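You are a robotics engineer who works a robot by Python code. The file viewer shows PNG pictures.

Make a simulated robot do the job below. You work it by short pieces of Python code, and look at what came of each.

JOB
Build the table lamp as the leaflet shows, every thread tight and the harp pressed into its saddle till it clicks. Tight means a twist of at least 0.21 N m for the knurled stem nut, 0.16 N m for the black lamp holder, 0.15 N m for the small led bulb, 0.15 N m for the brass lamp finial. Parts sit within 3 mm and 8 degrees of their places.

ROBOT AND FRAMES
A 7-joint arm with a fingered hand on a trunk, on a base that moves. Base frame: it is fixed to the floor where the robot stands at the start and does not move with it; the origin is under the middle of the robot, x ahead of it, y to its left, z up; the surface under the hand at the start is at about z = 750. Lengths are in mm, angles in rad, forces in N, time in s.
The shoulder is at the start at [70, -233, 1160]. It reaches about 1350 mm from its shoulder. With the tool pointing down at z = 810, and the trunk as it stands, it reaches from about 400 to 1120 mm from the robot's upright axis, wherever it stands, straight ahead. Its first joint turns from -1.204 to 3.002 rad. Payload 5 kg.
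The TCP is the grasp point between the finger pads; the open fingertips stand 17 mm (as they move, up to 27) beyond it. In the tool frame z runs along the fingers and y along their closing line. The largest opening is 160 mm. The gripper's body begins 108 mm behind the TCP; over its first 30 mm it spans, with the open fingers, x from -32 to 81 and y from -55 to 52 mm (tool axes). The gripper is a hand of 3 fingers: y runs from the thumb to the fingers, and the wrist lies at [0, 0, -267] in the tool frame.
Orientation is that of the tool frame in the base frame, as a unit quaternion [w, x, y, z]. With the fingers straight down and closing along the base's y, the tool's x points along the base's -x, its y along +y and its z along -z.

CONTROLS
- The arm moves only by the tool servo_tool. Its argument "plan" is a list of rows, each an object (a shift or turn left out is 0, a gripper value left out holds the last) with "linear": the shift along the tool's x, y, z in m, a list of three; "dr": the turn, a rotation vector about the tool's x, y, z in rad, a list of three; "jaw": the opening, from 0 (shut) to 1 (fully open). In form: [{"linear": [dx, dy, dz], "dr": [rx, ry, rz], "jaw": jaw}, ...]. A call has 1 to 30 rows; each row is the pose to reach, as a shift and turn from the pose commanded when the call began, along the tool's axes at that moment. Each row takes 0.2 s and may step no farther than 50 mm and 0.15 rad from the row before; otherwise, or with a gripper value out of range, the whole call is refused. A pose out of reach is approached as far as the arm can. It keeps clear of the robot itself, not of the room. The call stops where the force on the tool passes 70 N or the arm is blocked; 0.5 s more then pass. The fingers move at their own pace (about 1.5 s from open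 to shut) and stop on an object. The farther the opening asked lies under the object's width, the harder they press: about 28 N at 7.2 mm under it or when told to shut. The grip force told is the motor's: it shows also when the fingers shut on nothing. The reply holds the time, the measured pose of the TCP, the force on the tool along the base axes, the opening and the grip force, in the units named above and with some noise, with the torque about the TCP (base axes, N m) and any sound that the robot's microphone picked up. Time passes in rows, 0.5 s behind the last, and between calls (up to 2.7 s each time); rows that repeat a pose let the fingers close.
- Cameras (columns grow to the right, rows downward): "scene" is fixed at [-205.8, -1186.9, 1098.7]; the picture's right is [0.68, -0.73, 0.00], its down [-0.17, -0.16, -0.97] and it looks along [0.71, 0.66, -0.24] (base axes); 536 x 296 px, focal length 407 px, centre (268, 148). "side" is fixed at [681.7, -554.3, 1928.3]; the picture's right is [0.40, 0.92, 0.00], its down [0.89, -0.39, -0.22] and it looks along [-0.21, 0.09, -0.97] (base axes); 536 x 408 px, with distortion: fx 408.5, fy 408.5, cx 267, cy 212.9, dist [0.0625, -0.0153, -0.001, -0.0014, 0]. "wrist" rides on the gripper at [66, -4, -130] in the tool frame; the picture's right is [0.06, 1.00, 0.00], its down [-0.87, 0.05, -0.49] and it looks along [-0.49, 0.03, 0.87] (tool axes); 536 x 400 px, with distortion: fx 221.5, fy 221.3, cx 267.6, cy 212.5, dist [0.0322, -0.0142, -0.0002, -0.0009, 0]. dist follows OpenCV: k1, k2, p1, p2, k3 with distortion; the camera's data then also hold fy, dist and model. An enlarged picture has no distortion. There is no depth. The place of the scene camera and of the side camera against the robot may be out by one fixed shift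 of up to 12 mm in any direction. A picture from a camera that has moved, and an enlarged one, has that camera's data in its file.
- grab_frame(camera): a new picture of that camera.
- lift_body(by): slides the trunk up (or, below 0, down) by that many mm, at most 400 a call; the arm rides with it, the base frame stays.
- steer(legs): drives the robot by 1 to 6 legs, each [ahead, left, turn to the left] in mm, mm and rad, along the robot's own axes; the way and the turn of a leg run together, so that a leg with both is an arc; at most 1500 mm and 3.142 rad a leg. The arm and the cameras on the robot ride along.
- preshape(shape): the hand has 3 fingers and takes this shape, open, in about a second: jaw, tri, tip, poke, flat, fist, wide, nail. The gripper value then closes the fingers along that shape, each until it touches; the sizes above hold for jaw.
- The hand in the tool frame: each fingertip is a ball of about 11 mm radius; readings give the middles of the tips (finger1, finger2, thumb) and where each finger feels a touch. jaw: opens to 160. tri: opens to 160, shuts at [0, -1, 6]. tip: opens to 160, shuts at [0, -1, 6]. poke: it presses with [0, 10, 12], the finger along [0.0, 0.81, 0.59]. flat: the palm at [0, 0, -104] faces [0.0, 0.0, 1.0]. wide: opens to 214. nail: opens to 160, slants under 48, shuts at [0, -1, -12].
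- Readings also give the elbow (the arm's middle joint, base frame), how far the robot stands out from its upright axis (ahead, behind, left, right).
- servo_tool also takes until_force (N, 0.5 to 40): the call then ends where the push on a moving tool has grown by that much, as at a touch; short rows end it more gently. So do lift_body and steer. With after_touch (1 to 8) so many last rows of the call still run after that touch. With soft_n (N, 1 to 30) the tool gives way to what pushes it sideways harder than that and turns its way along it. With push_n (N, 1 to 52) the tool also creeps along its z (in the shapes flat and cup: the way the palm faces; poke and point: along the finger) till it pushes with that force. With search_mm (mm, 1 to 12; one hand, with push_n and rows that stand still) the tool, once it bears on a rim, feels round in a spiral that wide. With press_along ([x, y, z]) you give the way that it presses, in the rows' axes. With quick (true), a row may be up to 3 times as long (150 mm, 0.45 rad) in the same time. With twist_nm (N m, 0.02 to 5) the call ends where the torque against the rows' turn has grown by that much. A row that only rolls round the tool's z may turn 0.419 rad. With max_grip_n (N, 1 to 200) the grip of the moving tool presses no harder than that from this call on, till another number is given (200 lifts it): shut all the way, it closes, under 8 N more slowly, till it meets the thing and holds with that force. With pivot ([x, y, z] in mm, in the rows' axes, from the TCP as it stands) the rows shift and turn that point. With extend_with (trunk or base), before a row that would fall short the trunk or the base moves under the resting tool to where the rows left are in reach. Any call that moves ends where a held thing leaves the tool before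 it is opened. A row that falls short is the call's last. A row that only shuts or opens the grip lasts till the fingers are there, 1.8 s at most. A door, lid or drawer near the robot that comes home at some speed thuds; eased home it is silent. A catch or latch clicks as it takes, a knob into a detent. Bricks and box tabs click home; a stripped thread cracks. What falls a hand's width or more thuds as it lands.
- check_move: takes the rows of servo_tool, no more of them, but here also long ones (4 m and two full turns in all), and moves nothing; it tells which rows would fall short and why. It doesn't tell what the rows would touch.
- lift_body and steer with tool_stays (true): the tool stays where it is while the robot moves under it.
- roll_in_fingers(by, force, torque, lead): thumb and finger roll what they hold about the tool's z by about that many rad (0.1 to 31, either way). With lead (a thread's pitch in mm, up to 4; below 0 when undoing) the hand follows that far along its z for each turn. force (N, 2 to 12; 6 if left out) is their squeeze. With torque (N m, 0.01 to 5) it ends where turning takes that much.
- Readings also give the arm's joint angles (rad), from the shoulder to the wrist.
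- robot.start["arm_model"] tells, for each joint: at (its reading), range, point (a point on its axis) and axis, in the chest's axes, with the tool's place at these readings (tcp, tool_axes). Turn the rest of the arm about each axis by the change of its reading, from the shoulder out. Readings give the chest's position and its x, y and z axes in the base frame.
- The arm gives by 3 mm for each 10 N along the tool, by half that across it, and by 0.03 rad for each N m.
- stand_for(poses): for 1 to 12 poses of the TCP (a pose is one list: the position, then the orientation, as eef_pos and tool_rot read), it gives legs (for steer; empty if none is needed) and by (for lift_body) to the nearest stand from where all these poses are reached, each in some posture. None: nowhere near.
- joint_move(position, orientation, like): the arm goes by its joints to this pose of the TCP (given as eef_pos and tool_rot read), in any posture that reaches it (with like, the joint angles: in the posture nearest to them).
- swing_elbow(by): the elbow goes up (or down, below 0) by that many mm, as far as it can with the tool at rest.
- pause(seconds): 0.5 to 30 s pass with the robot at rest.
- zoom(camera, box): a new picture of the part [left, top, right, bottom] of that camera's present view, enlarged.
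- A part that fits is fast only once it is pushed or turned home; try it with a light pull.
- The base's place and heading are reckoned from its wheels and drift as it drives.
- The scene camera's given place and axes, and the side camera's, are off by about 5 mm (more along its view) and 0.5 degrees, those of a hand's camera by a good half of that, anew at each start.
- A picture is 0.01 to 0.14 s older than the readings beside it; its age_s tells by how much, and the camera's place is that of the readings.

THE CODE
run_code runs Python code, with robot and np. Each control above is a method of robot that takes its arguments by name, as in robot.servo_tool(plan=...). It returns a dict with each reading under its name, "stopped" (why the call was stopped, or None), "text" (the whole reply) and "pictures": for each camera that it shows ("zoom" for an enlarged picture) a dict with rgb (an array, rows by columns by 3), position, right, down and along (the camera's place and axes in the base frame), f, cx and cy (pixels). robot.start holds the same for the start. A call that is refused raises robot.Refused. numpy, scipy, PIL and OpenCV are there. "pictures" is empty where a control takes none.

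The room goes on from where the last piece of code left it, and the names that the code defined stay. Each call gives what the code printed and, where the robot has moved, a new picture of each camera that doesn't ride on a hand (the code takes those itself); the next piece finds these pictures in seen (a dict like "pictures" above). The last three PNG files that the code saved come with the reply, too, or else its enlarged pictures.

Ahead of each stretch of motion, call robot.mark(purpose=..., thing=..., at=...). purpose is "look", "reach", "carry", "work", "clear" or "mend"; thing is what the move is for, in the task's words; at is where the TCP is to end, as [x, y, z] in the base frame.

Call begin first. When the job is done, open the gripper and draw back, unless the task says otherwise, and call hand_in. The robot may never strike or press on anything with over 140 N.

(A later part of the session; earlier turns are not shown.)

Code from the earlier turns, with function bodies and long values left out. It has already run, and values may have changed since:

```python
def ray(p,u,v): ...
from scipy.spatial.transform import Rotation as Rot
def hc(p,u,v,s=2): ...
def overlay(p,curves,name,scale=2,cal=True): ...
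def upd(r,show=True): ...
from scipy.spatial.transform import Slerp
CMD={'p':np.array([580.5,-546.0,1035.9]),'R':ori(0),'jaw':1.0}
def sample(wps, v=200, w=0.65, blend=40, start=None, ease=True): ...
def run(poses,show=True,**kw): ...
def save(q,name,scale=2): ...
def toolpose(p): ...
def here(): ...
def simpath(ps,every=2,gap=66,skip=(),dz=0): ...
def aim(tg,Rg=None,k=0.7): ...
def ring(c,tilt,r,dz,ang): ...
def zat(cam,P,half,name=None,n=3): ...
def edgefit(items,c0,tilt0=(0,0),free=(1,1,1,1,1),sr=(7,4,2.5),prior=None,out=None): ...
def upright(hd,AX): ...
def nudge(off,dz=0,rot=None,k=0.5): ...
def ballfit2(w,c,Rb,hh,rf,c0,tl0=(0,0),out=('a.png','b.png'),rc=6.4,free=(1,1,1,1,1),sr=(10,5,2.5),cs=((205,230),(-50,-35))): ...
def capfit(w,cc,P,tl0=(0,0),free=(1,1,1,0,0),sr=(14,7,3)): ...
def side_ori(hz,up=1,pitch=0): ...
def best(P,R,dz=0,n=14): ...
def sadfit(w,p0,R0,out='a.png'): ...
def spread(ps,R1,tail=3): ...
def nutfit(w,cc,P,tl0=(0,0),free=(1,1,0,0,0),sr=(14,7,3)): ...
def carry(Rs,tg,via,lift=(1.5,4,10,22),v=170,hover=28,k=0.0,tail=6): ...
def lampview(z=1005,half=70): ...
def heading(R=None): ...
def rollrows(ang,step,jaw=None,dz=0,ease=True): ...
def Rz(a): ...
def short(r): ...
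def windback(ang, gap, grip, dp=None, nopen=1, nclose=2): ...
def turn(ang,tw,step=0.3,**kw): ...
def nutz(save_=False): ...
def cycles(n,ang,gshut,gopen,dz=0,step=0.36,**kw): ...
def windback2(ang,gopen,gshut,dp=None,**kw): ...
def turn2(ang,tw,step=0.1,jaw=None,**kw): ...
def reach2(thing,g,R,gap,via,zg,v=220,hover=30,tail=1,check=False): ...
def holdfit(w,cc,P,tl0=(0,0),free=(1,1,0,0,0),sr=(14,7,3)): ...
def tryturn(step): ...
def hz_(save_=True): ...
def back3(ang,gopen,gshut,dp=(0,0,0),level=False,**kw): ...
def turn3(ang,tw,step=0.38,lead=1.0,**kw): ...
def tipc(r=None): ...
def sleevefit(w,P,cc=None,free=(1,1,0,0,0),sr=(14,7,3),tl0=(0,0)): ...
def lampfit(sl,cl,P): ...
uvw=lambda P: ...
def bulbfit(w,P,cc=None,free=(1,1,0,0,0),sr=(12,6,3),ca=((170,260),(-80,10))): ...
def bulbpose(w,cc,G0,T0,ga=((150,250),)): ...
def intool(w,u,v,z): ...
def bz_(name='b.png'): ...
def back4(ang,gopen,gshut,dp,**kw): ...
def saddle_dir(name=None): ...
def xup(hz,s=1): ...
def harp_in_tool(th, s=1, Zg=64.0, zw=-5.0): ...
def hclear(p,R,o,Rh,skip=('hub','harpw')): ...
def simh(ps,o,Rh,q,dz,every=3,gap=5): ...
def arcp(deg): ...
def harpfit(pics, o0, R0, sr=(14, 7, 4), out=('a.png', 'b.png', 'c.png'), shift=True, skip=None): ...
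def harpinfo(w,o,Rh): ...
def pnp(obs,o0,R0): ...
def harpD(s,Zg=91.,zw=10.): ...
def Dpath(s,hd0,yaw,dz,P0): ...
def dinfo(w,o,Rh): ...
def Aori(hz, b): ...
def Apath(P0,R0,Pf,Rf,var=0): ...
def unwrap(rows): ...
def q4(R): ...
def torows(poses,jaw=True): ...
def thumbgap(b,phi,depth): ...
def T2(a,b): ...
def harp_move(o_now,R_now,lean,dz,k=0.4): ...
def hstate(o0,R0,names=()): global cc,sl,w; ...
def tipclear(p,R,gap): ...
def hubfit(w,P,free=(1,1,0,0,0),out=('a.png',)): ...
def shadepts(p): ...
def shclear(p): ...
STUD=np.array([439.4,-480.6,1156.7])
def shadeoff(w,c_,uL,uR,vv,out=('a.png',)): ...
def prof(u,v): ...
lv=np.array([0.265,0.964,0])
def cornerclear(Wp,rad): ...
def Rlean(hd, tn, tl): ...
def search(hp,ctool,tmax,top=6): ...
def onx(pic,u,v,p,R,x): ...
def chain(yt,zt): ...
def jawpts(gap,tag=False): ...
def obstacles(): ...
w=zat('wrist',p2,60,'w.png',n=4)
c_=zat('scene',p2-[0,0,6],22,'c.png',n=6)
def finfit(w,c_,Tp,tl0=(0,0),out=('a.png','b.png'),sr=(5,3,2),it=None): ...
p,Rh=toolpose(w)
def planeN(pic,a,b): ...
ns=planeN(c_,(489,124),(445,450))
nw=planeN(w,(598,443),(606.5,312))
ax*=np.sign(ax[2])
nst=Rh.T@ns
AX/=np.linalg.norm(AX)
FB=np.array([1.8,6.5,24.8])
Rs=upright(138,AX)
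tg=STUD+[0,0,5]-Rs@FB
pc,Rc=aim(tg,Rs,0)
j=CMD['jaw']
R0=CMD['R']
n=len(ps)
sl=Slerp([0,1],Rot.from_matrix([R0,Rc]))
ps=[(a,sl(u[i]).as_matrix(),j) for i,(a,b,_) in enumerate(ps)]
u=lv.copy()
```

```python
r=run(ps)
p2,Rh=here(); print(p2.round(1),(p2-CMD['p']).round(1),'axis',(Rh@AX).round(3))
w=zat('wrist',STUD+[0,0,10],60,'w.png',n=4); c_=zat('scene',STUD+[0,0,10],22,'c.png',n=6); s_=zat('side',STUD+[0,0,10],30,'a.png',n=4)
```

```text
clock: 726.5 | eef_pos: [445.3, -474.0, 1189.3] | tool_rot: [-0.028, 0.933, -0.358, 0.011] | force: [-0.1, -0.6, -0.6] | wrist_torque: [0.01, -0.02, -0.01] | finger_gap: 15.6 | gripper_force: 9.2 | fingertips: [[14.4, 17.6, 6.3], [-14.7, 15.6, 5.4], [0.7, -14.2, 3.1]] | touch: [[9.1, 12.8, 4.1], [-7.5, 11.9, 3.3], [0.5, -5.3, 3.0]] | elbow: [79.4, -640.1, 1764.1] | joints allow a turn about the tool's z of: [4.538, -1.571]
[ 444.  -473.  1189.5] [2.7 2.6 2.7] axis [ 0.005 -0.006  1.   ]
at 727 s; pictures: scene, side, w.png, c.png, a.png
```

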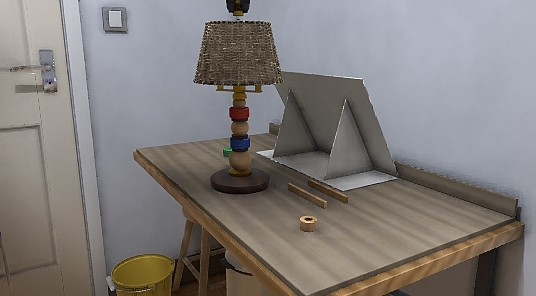

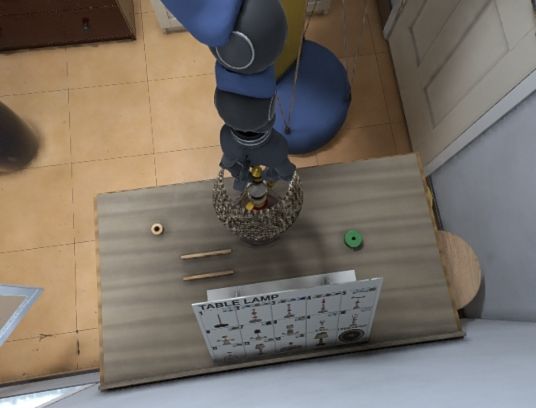

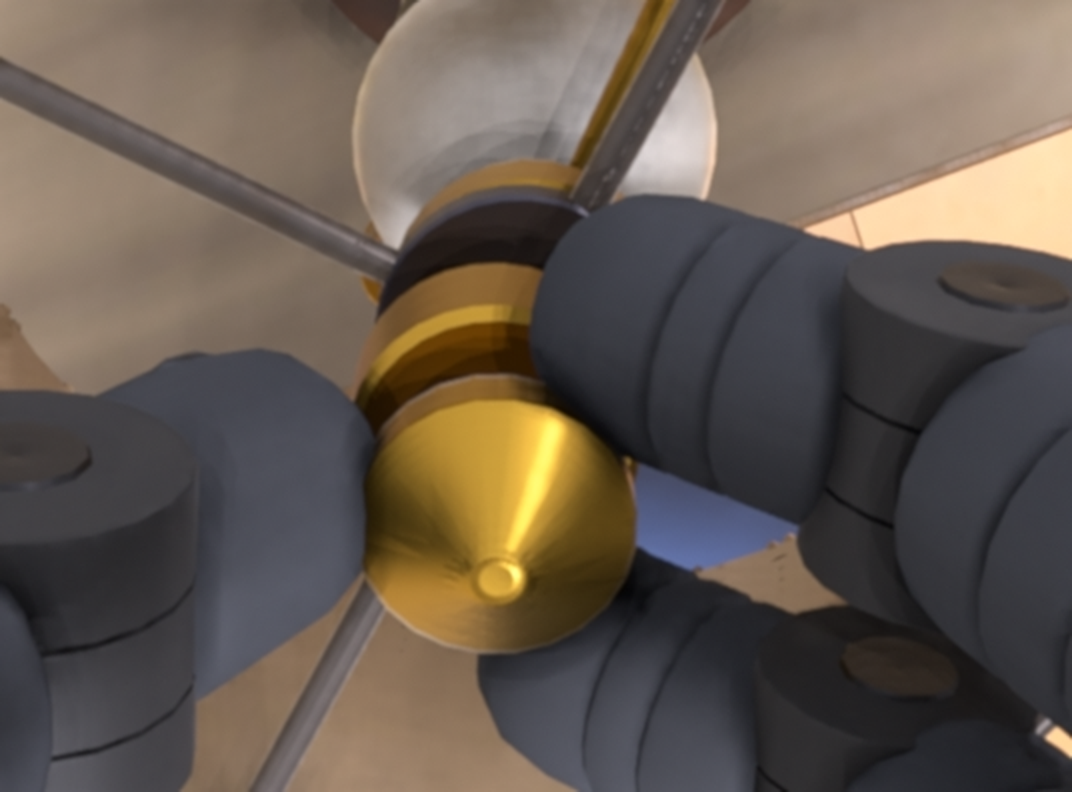

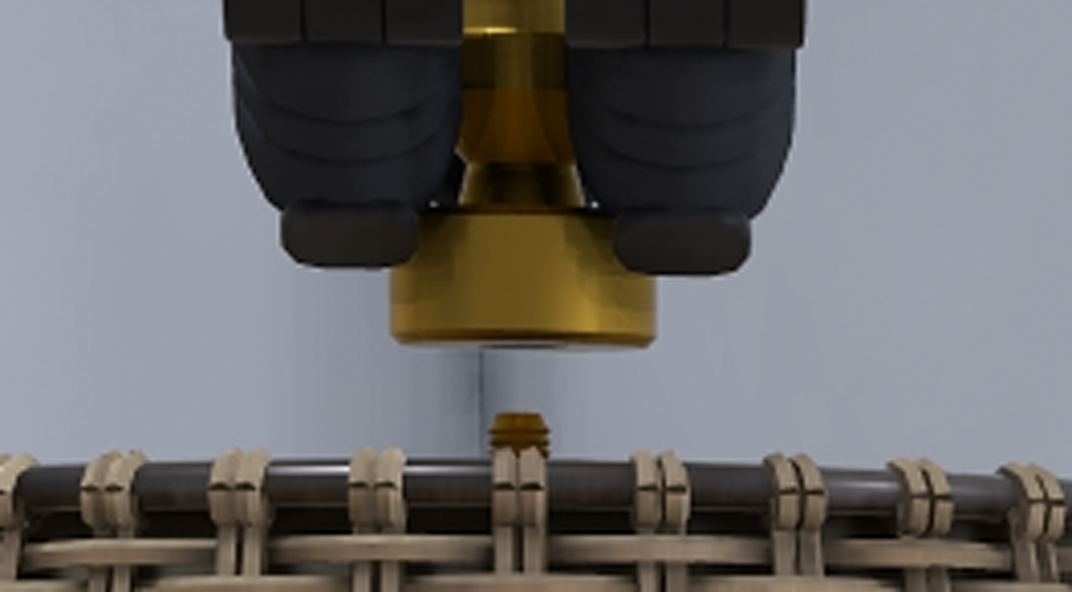

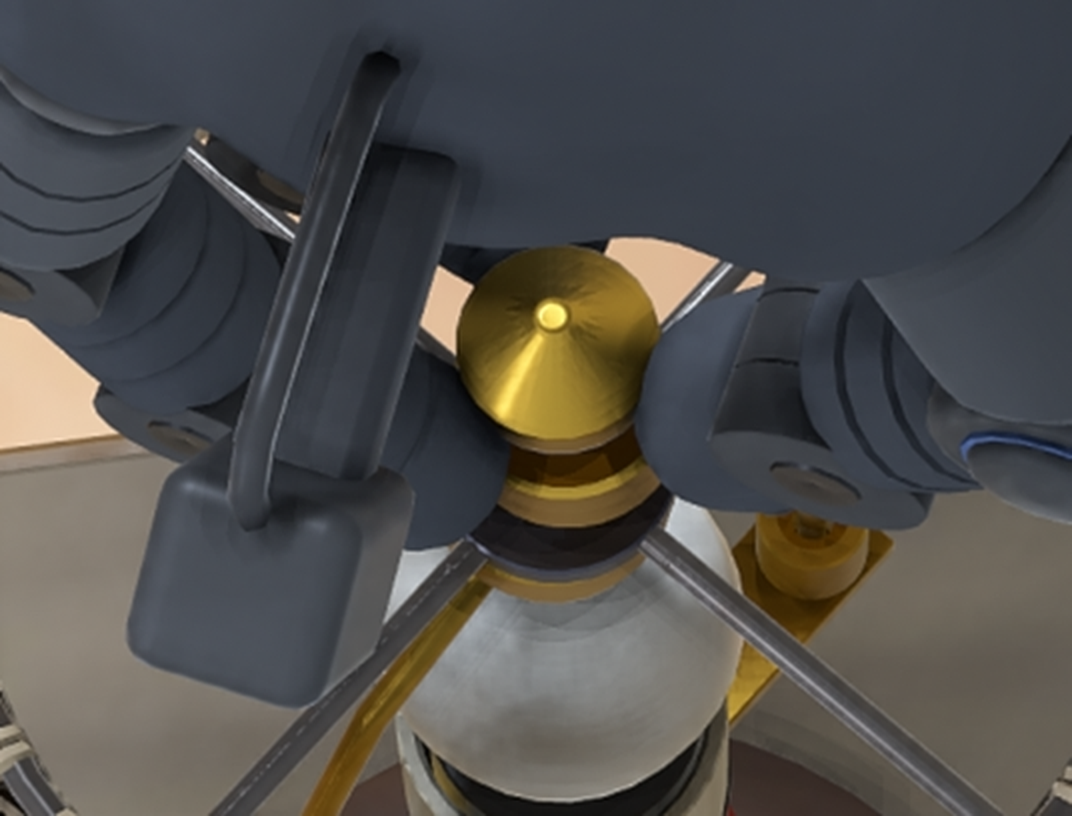

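```python
def finoff(w,s_,zb,out=('a.png','b.png')):
    p,Rh=toolpose(w)
    hb,_,m=edgefit([(w,13.4,-0.5,(-15,75)),(w,13.9,-12.4,(-15,40))],np.r_[STUD[:2],1148.3],free=(1,1,0,0,0),sr=(14,6,2.5))
    f0=p+Rh@FB; f0[2]=zb
    fb,_,m2=edgefit([(w,12.3,0.6,(-8,60)),(w,12.4,10.2,(-5,70))],f0,free=(1,1,0,0,0),sr=(10,5,2.5))
    overlay(w,[ring(hb,(0,0),13.4,-0.5,np.arange(0,360,4)),ring(hb,(0,0),13.9,-12.4,np.arange(0,360,4)),ring(fb,(0,0),12.3,0.6,np.arange(0,360,4)),ring(fb,(0,0),12.4,10.2,np.arange(0,360,4))],out[0])
    print('wrist hub',hb.round(1),round(m,2),'finial',fb.round(1),round(m2,2),'off',(fb-hb).round(1),'in tool axes',(Rh.T@((fb-hb)*[1,1,0])).round(1))
    if s_ is not None:
        hs_,_,m=edgefit([(s_,13.4,-0.5,(-35,35)),(s_,13.9,-12.4,(-30,30))],np.r_[STUD[:2],1148.3],free=(1,1,0,0,0),sr=(14,6,2.5))
        ft,_,m2=edgefit([(s_,10.8,27.3,(60,300)),(s_,12.3,0.6,(-30,30)),(s_,10.8,22.6,(-30,30))],fb,free=(1,1,0,0,0),sr=(14,6,2.5))
        overlay(s_,[ring(hs_,(0,0),13.4,-0.5,np.arange(0,360,4)),ring(hs_,(0,0),13.9,-12.4,np.arange(0,360,4)),ring(ft,(0,0),12.3,0.6,np.arange(0,360,4)),ring(ft,(0,0),10.8,27.3,np.arange(0,360,4))],out[1])
        print('side hub',hs_.round(1),round(m,2),'finial',ft.round(1),round(m2,2),'off',(ft-hs_).round(1))
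    return hb,fb
hb,fb=finoff(w,s_,1163.1)
print(intool(w,498,579,-10.3))
```

```text
wrist hub [ 439.1 -477.7 1148.3] 0.47 finial [ 440.4 -476.9 1163.1] 0.54 off [ 1.4  0.7 14.8] in tool axes [ 0.5 -1.5  0.1]
side hub [ 439.3 -478.7 1148.3] 0.33 finial [ 441.1 -478.2 1163.1] 0.52 off [ 1.8  0.5 14.8]
[  2.15611107   5.51301859 -10.3       ]
at 727 s; pictures: a.png, b.png
```

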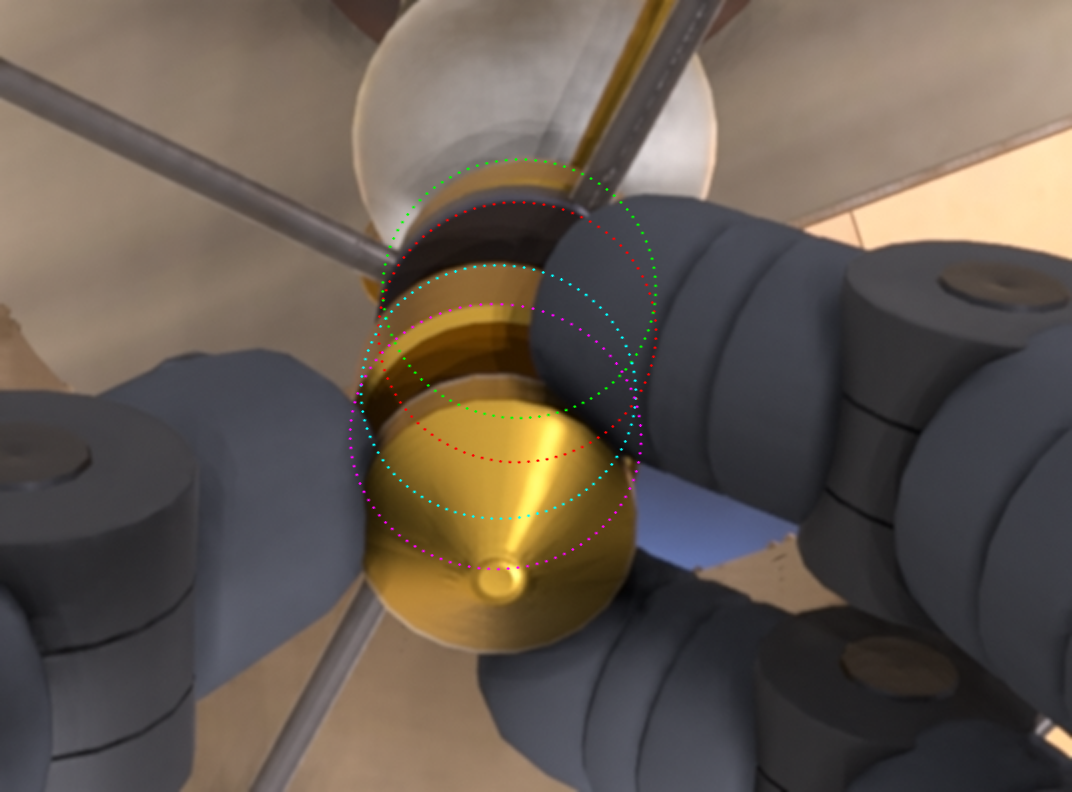

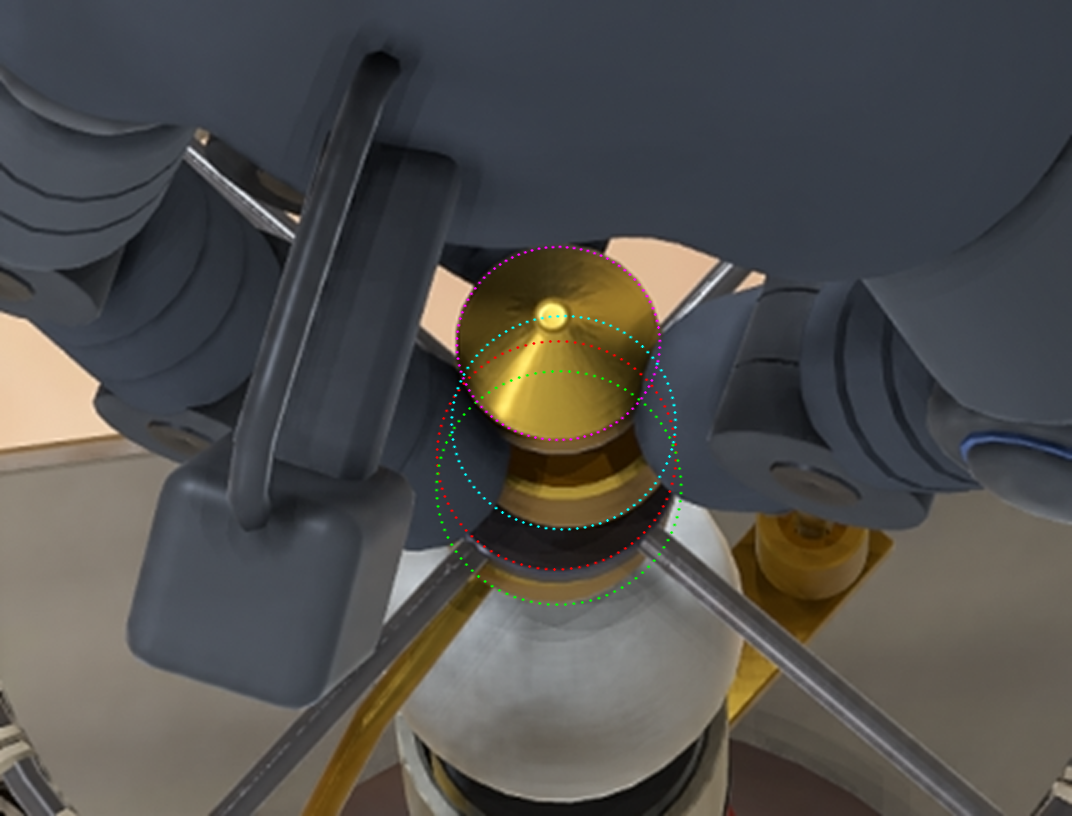

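```python
r=nudge([1.4,0.8,0],dz=3.5,k=0.3)
p2,Rh=here(); print(p2.round(1),(p2-CMD['p']).round(1),'axis',(Rh@AX).round(3))
w=zat('wrist',STUD+[0,0,10],60,None,n=4); c_=zat('scene',STUD+[0,0,10],22,'c.png',n=6); s_=zat('side',STUD+[0,0,10],30,None,n=4)
hb,fb=finoff(w,s_,1163.1-(1189.5-p2[2]))
```

```text
e [2.7 2.6 0. ] d [-0.6 -0.   0. ]
clock: 727.2 | eef_pos: [444.1, -474.8, 1183.4] | tool_rot: [-0.028, 0.933, -0.358, 0.011] | force: [0.1, 0.6, -1.4] | wrist_torque: [-0.01, 0.01, 0.02] | finger_gap: 15.6 | gripper_force: 8.6 | fingertips: [[14.4, 17.6, 6.3], [-14.7, 15.6, 5.4], [0.7, -14.2, 3.1]] | touch: [[8.5, 13.2, 4.1], [-8.1, 11.4, 3.0], [0.4, -5.6, 2.5]] | elbow: [78.8, -642.2, 1767.1] | joints allow a turn about the tool's z of: [4.538, -1.571]
[ 443.6 -474.1 1183.7] [2.9 1.5 0.4] axis [ 0.003 -0.004  1.   ]
wrist hub [ 439.6 -479.1 1148.3] 0.51 finial [ 440.6 -478.3 1157.3] 0.65 off [1.  0.8 9. ] in tool axes [ 0.1 -1.3  0.1]
side hub [ 436.3 -481.8 1148.3] 1.28 finial [ 440.7 -478.3 1157.3] 0.52 off [4.4 3.5 9. ]
at 727 s; pictures: scene, side, c.png, a.png, b.png
```

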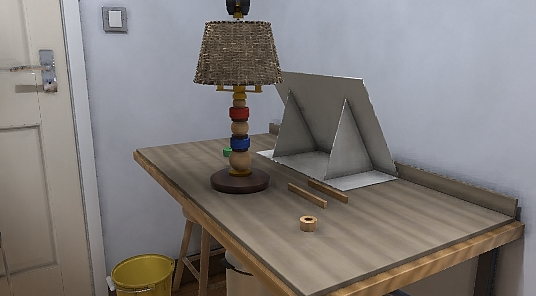

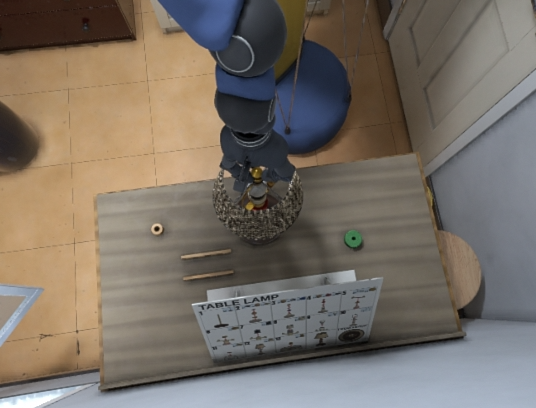

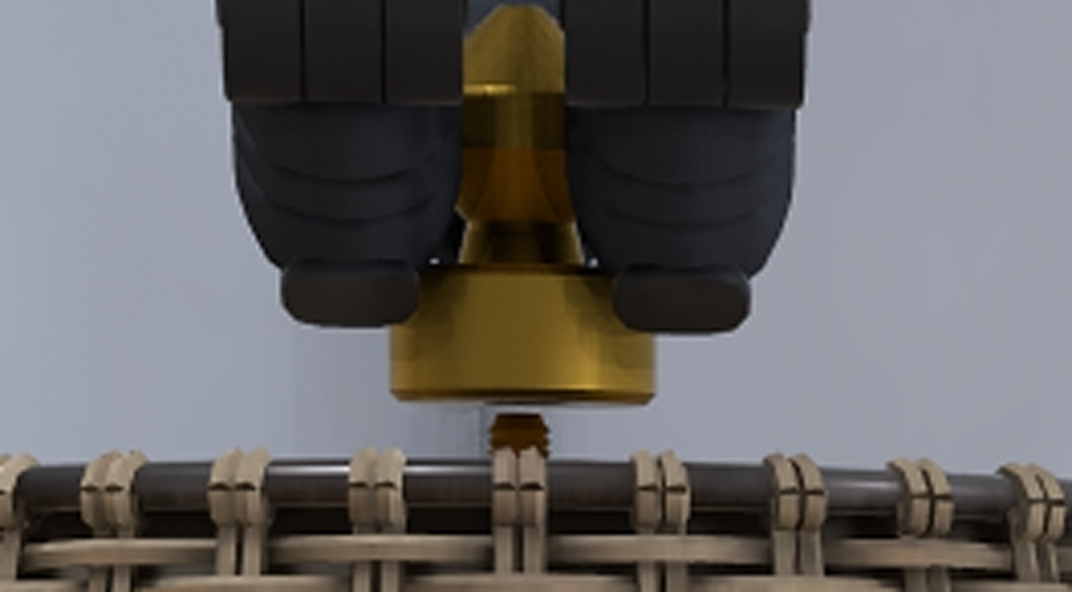

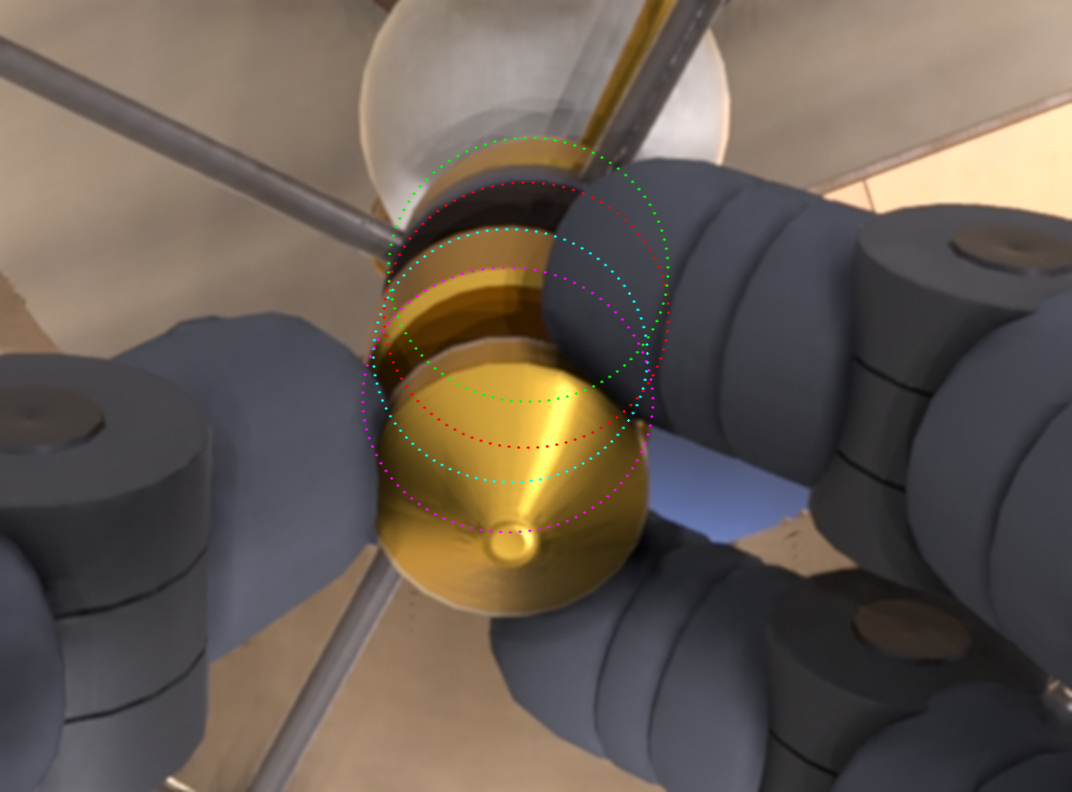

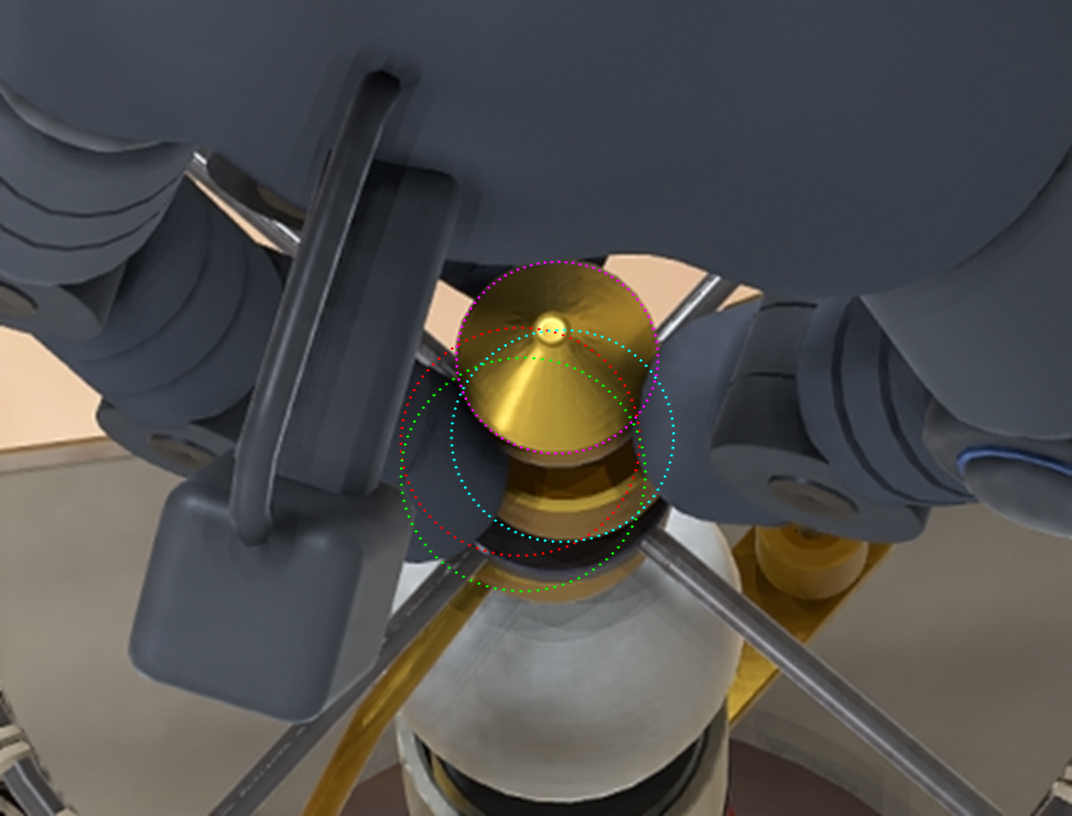

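```python
p0=CMD['p'].copy(); R0=CMD['R']; j=CMD['jaw']
d=np.array([-1.0,-0.8,0])
ps=[(p0+d*a+[0,0,-z],R0,j) for a,z in ((1,0.6),(1,2),(1,3.5),(1,5),(1,6.5),(1,8))]
r=run(ps,until_force=2.0)
p2,Rh=here(); print(p2.round(1),(p2-CMD['p']).round(1),'axis',(Rh@AX).round(3))
w=zat('wrist',STUD+[0,0,10],60,'w.png',n=4); c_=zat('scene',STUD+[0,0,10],22,'c.png',n=6); s_=zat('side',STUD+[0,0,10],30,'a.png',n=4)
```

```text
clock: 728.7 | eef_pos: [443.0, -475.0, 1180.9] | tool_rot: [-0.028, 0.933, -0.358, 0.011] | force: [0.6, 0.1, -0.1] | wrist_torque: [-0.01, 0.01, 0.0] | finger_gap: 15.7 | gripper_force: 9.4 | fingertips: [[14.4, 17.6, 6.3], [-14.7, 15.6, 5.4], [0.7, -14.2, 3.1]] | touch: [[8.4, 14.2, 6.4], [-8.5, 13.1, 5.4], [0.5, -5.1, 3.3]] | elbow: [80.0, -639.3, 1761.6] | joints allow a turn about the tool's z of: [4.538, -1.571] | stopped in row 5: the force on the tool changed by as much as was asked; the commanded pose now lies on the row's line, as far along as the tool got
[ 442.1 -474.4 1180.7] [-0.9  0.6 -0.2] axis [ 0.004 -0.004  1.   ]
at 729 s; pictures: scene, side, w.png, c.png, a.png
```

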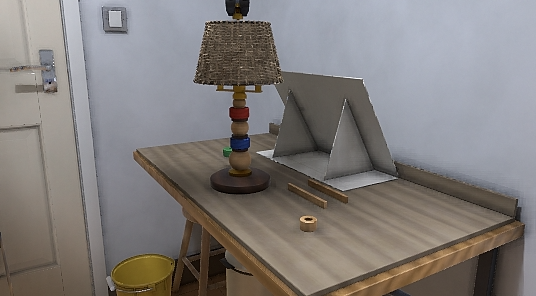

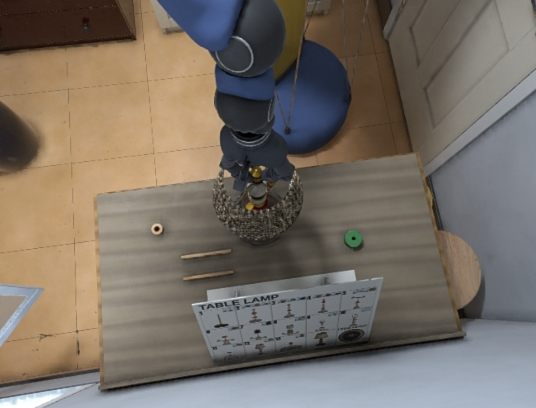

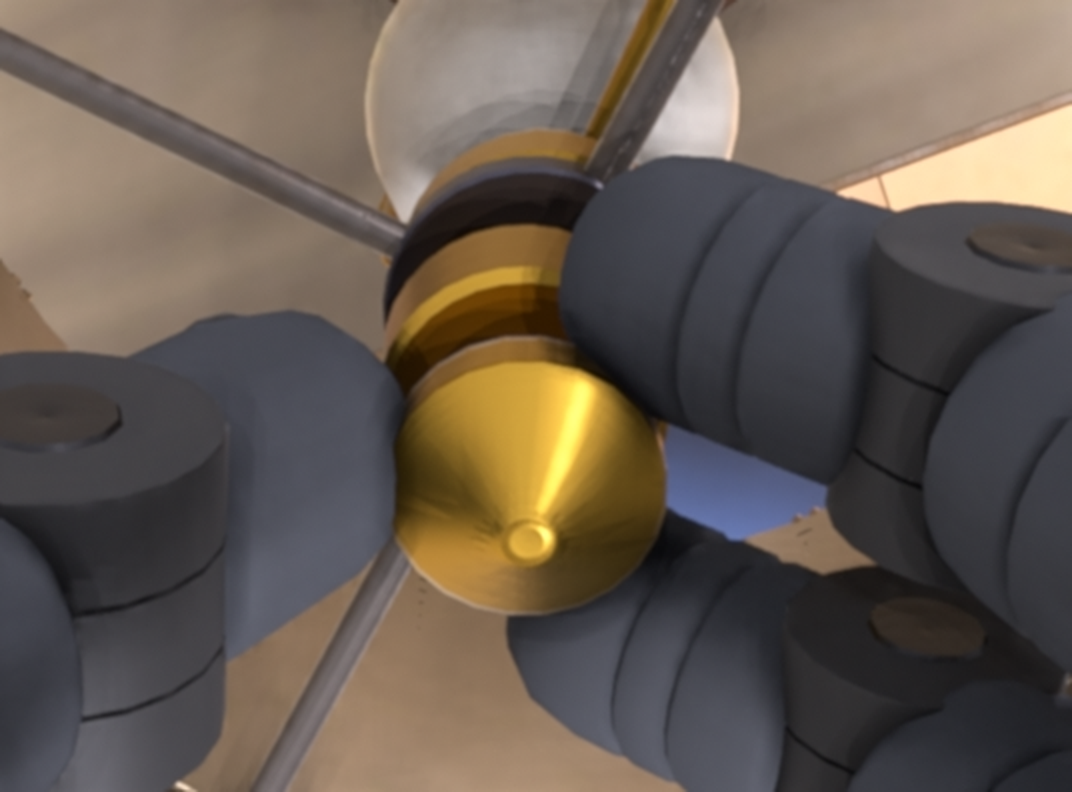

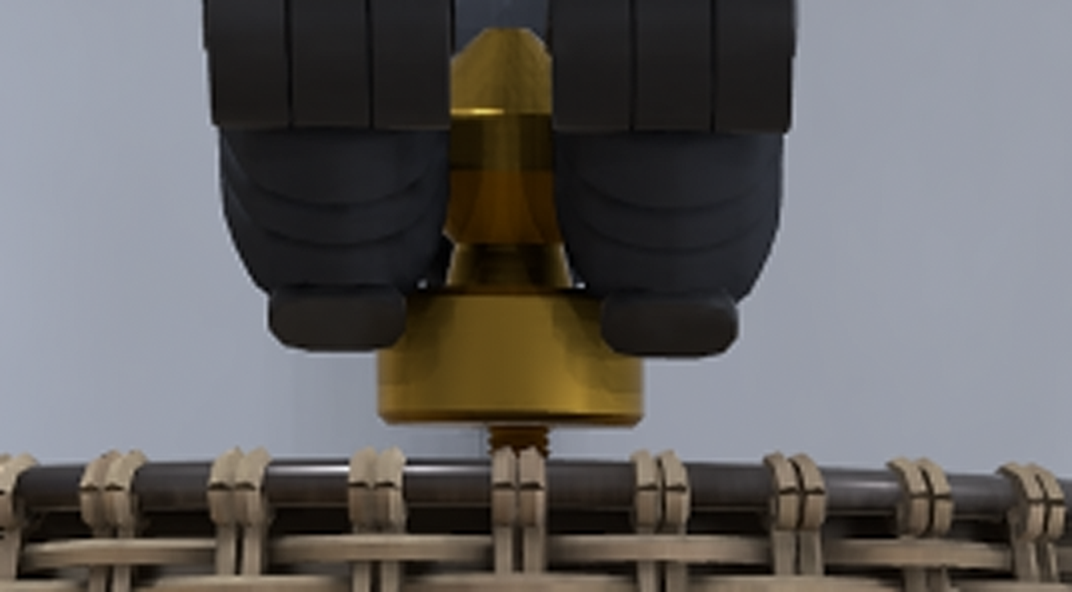

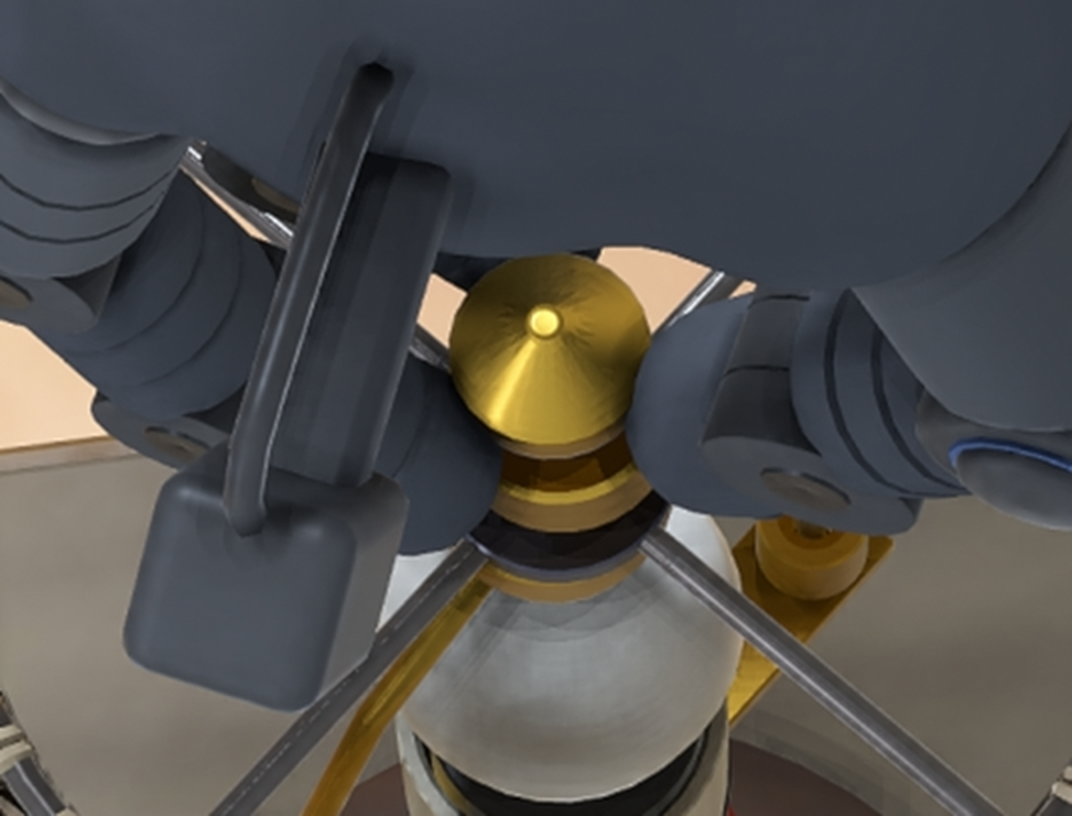

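```python
robot.mark(purpose='work',thing='brass lamp finial',at=[439.3,-478.7,1155.])
p0=CMD['p'].copy(); R0=CMD['R']; j=CMD['jaw']
PV=np.array([-3.0,-4.4,0]); d=np.array([0.5,-0.45,0])
def orbit(p0,R0,PV,angs,dzs,d=np.zeros(3)):
    out=[]
    for a,z in zip(angs,dzs):
        Q=Rot.from_rotvec([0,0,-a]).as_matrix(); out.append((p0+d+PV-Q@PV+[0,0,-z],Q@R0,CMD['jaw']))
    return out
angs=np.r_[0,0.06,np.arange(1,12)*0.135+0.03]; dzs=np.r_[0.8,1.4,1.5+angs[2:]/2/np.pi]
ps=orbit(p0,R0,PV,angs,dzs,d)
r=run(ps,twist_nm=0.09); PV=Rot.from_rotvec([0,0,-angs[-1]]).as_matrix()@PV
p2,Rh=here(); print(p2.round(1),(p2-CMD['p']).round(1),'axis',(Rh@AX).round(3),r.get('heard'))
w=zat('wrist',STUD+[0,0,10],60,'w.png',n=4); c_=zat('scene',STUD+[0,0,10],22,'c.png',n=6); s_=zat('side',STUD+[0,0,10],30,'a.png',n=4)
```

```text
clock: 731.8 | eef_pos: [443.8, -482.0, 1177.4] | tool_rot: [0.012, -0.431, 0.902, -0.031] | force: [-2.7, -2.6, -4.4] | wrist_torque: [0.01, 0.04, 0.02] | finger_gap: 15.6 | gripper_force: 8.7 | fingertips: [[15.1, 19.2, 6.5], [-15.2, 17.1, 5.3], [0.7, -14.2, 3.1]] | touch: [[8.9, 14.9, 13.6], [-9.3, 13.7, 11.1], [0.4, -4.9, 2.6]] | elbow: [91.3, -663.4, 1732.7] | joints allow a turn about the tool's z of: [2.967, -2.967]
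[ 444.7 -482.7 1178.2] [-0.4 -0.1 -1. ] axis [-0.005  0.005  1.   ] None
at 732 s; pictures: scene, side, w.png, c.png, a.png
```

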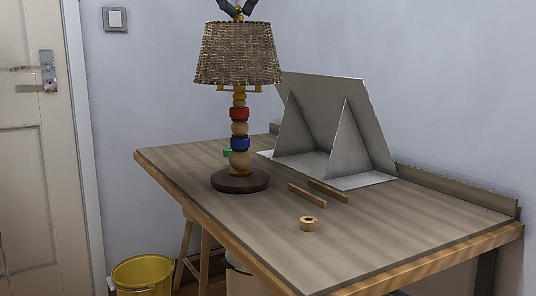

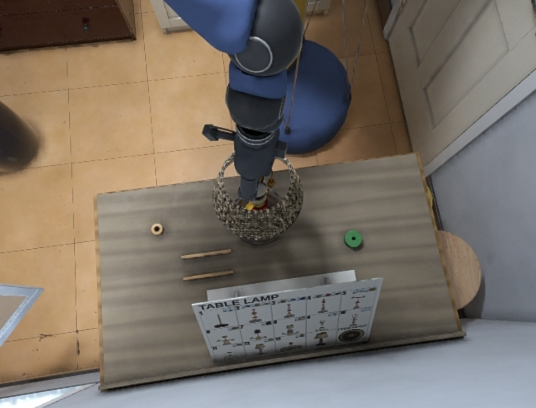

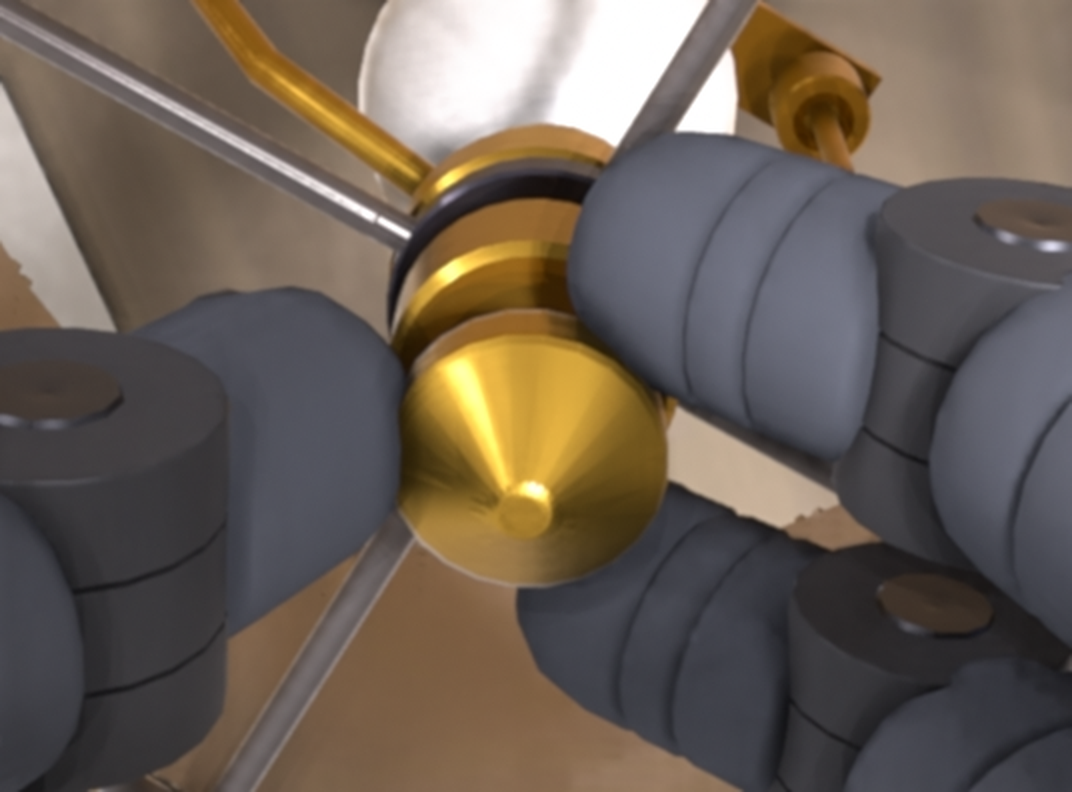

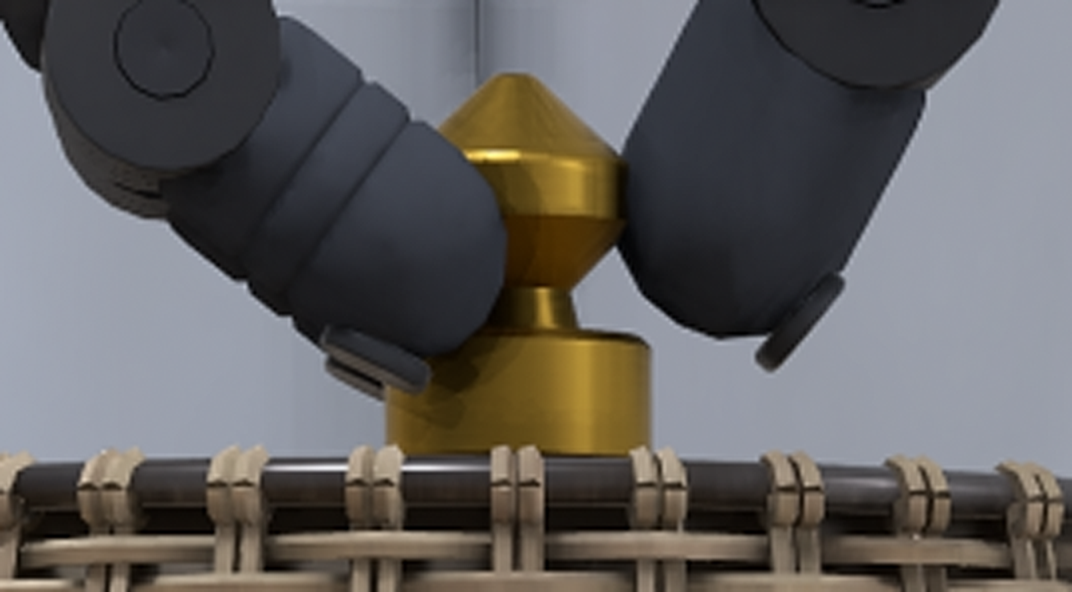

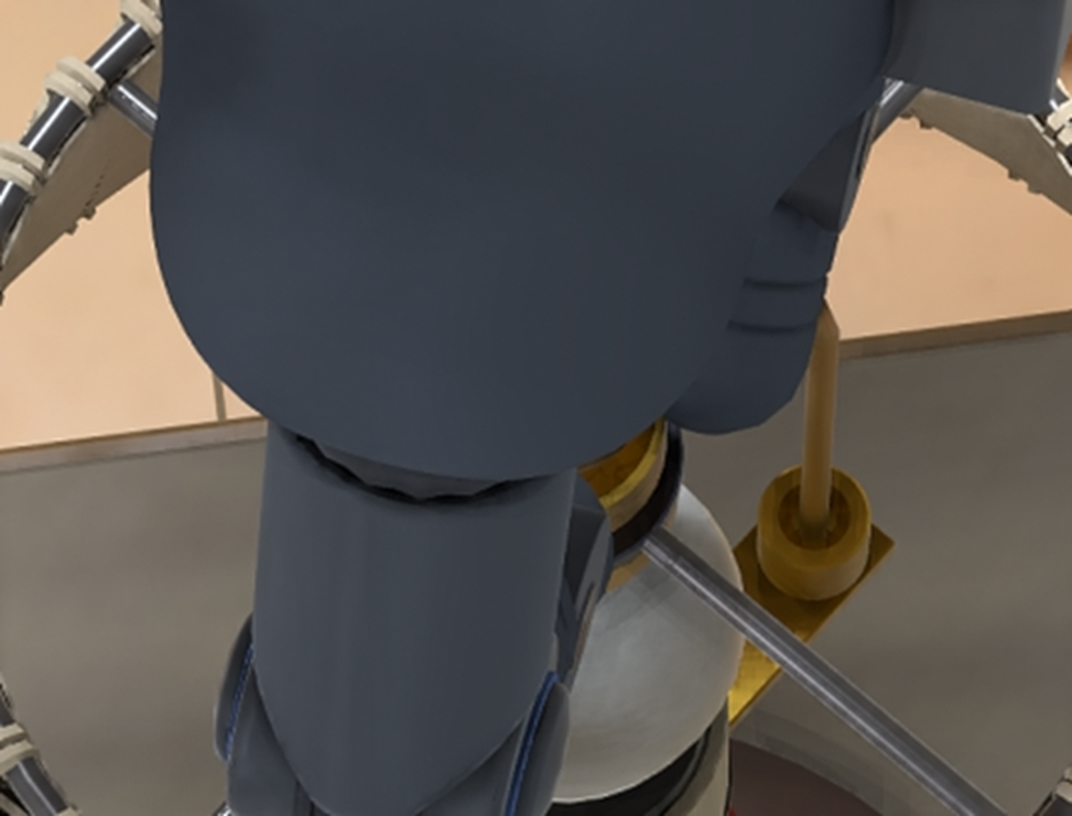

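```python
p,Rh=here(); p0=CMD['p'].copy(); R0=CMD['R']
AXS=np.array([439.3,-478.7]); dp=np.r_[AXS-p[:2],5.0]; fix=np.cross(Rh[:,2],[0,0,-1.])
print(dp.round(1),np.degrees(fix).round(1))
ps=[(p0,R0,38/160)]+[(p0+dp*i/3,Rot.from_rotvec(fix*i/3).as_matrix()@R0@Rz(-0.135*i),(38+12*i)/160) for i in(1,2,3)]
r=run(ps)
if not r['stopped']:
    r=upd(robot.preshape(shape='nail')); CMD['jaw']=1.0
p2,Rh=here(); print(p2.round(1),(p2-CMD['p']).round(1),'z axis',Rh[:,2].round(3),r['joint angles'])
w=zat('wrist',STUD+[0,0,10],60,'w.png',n=4); c_=zat('scene',STUD+[0,0,10],22,'c.png',n=6)
```

```text
[-5.4  4.   5. ] [2.6 2.7 0. ]
clock: 734.7 | eef_pos: [440.1, -480.1, 1184.3] | tool_rot: [0.001, -0.604, 0.797, 0.002] | force: [0.8, 0.0, -0.3] | wrist_torque: [-0.02, -0.01, -0.02] | finger_gap: 72.9 | gripper_force: 0.0 | fingertips: [[14.9, 47.2, 6.0], [-15.0, 46.8, 5.8], [-0.1, -47.2, 4.9]] | elbow: [89.9, -658.0, 1739.4] | joints allow a turn about the tool's z of: [3.316, -2.618]
clock: 735.6 | eef_pos: [440.2, -480.2, 1184.3] | tool_rot: [0.001, -0.603, 0.797, 0.002] | force: [-0.6, 0.1, -0.3] | wrist_torque: [-0.02, 0.0, 0.02] | finger_gap: 158.4 | gripper_force: 0.0 | fingertips: [[14.9, 89.2, 6.6], [-15.5, 88.4, 6.5], [0.5, -90.1, 5.1]] | elbow: [89.9, -658.0, 1739.4]
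[ 440.  -479.4 1183.8] [ 0.3 -0.7 -0.4] z axis [-0.001  0.007 -1.   ] [0.288, 2.243, -0.576, 2.218, -1.004, 0.38, -0.398]
at 736 s; pictures: scene, side, w.png, c.png
```

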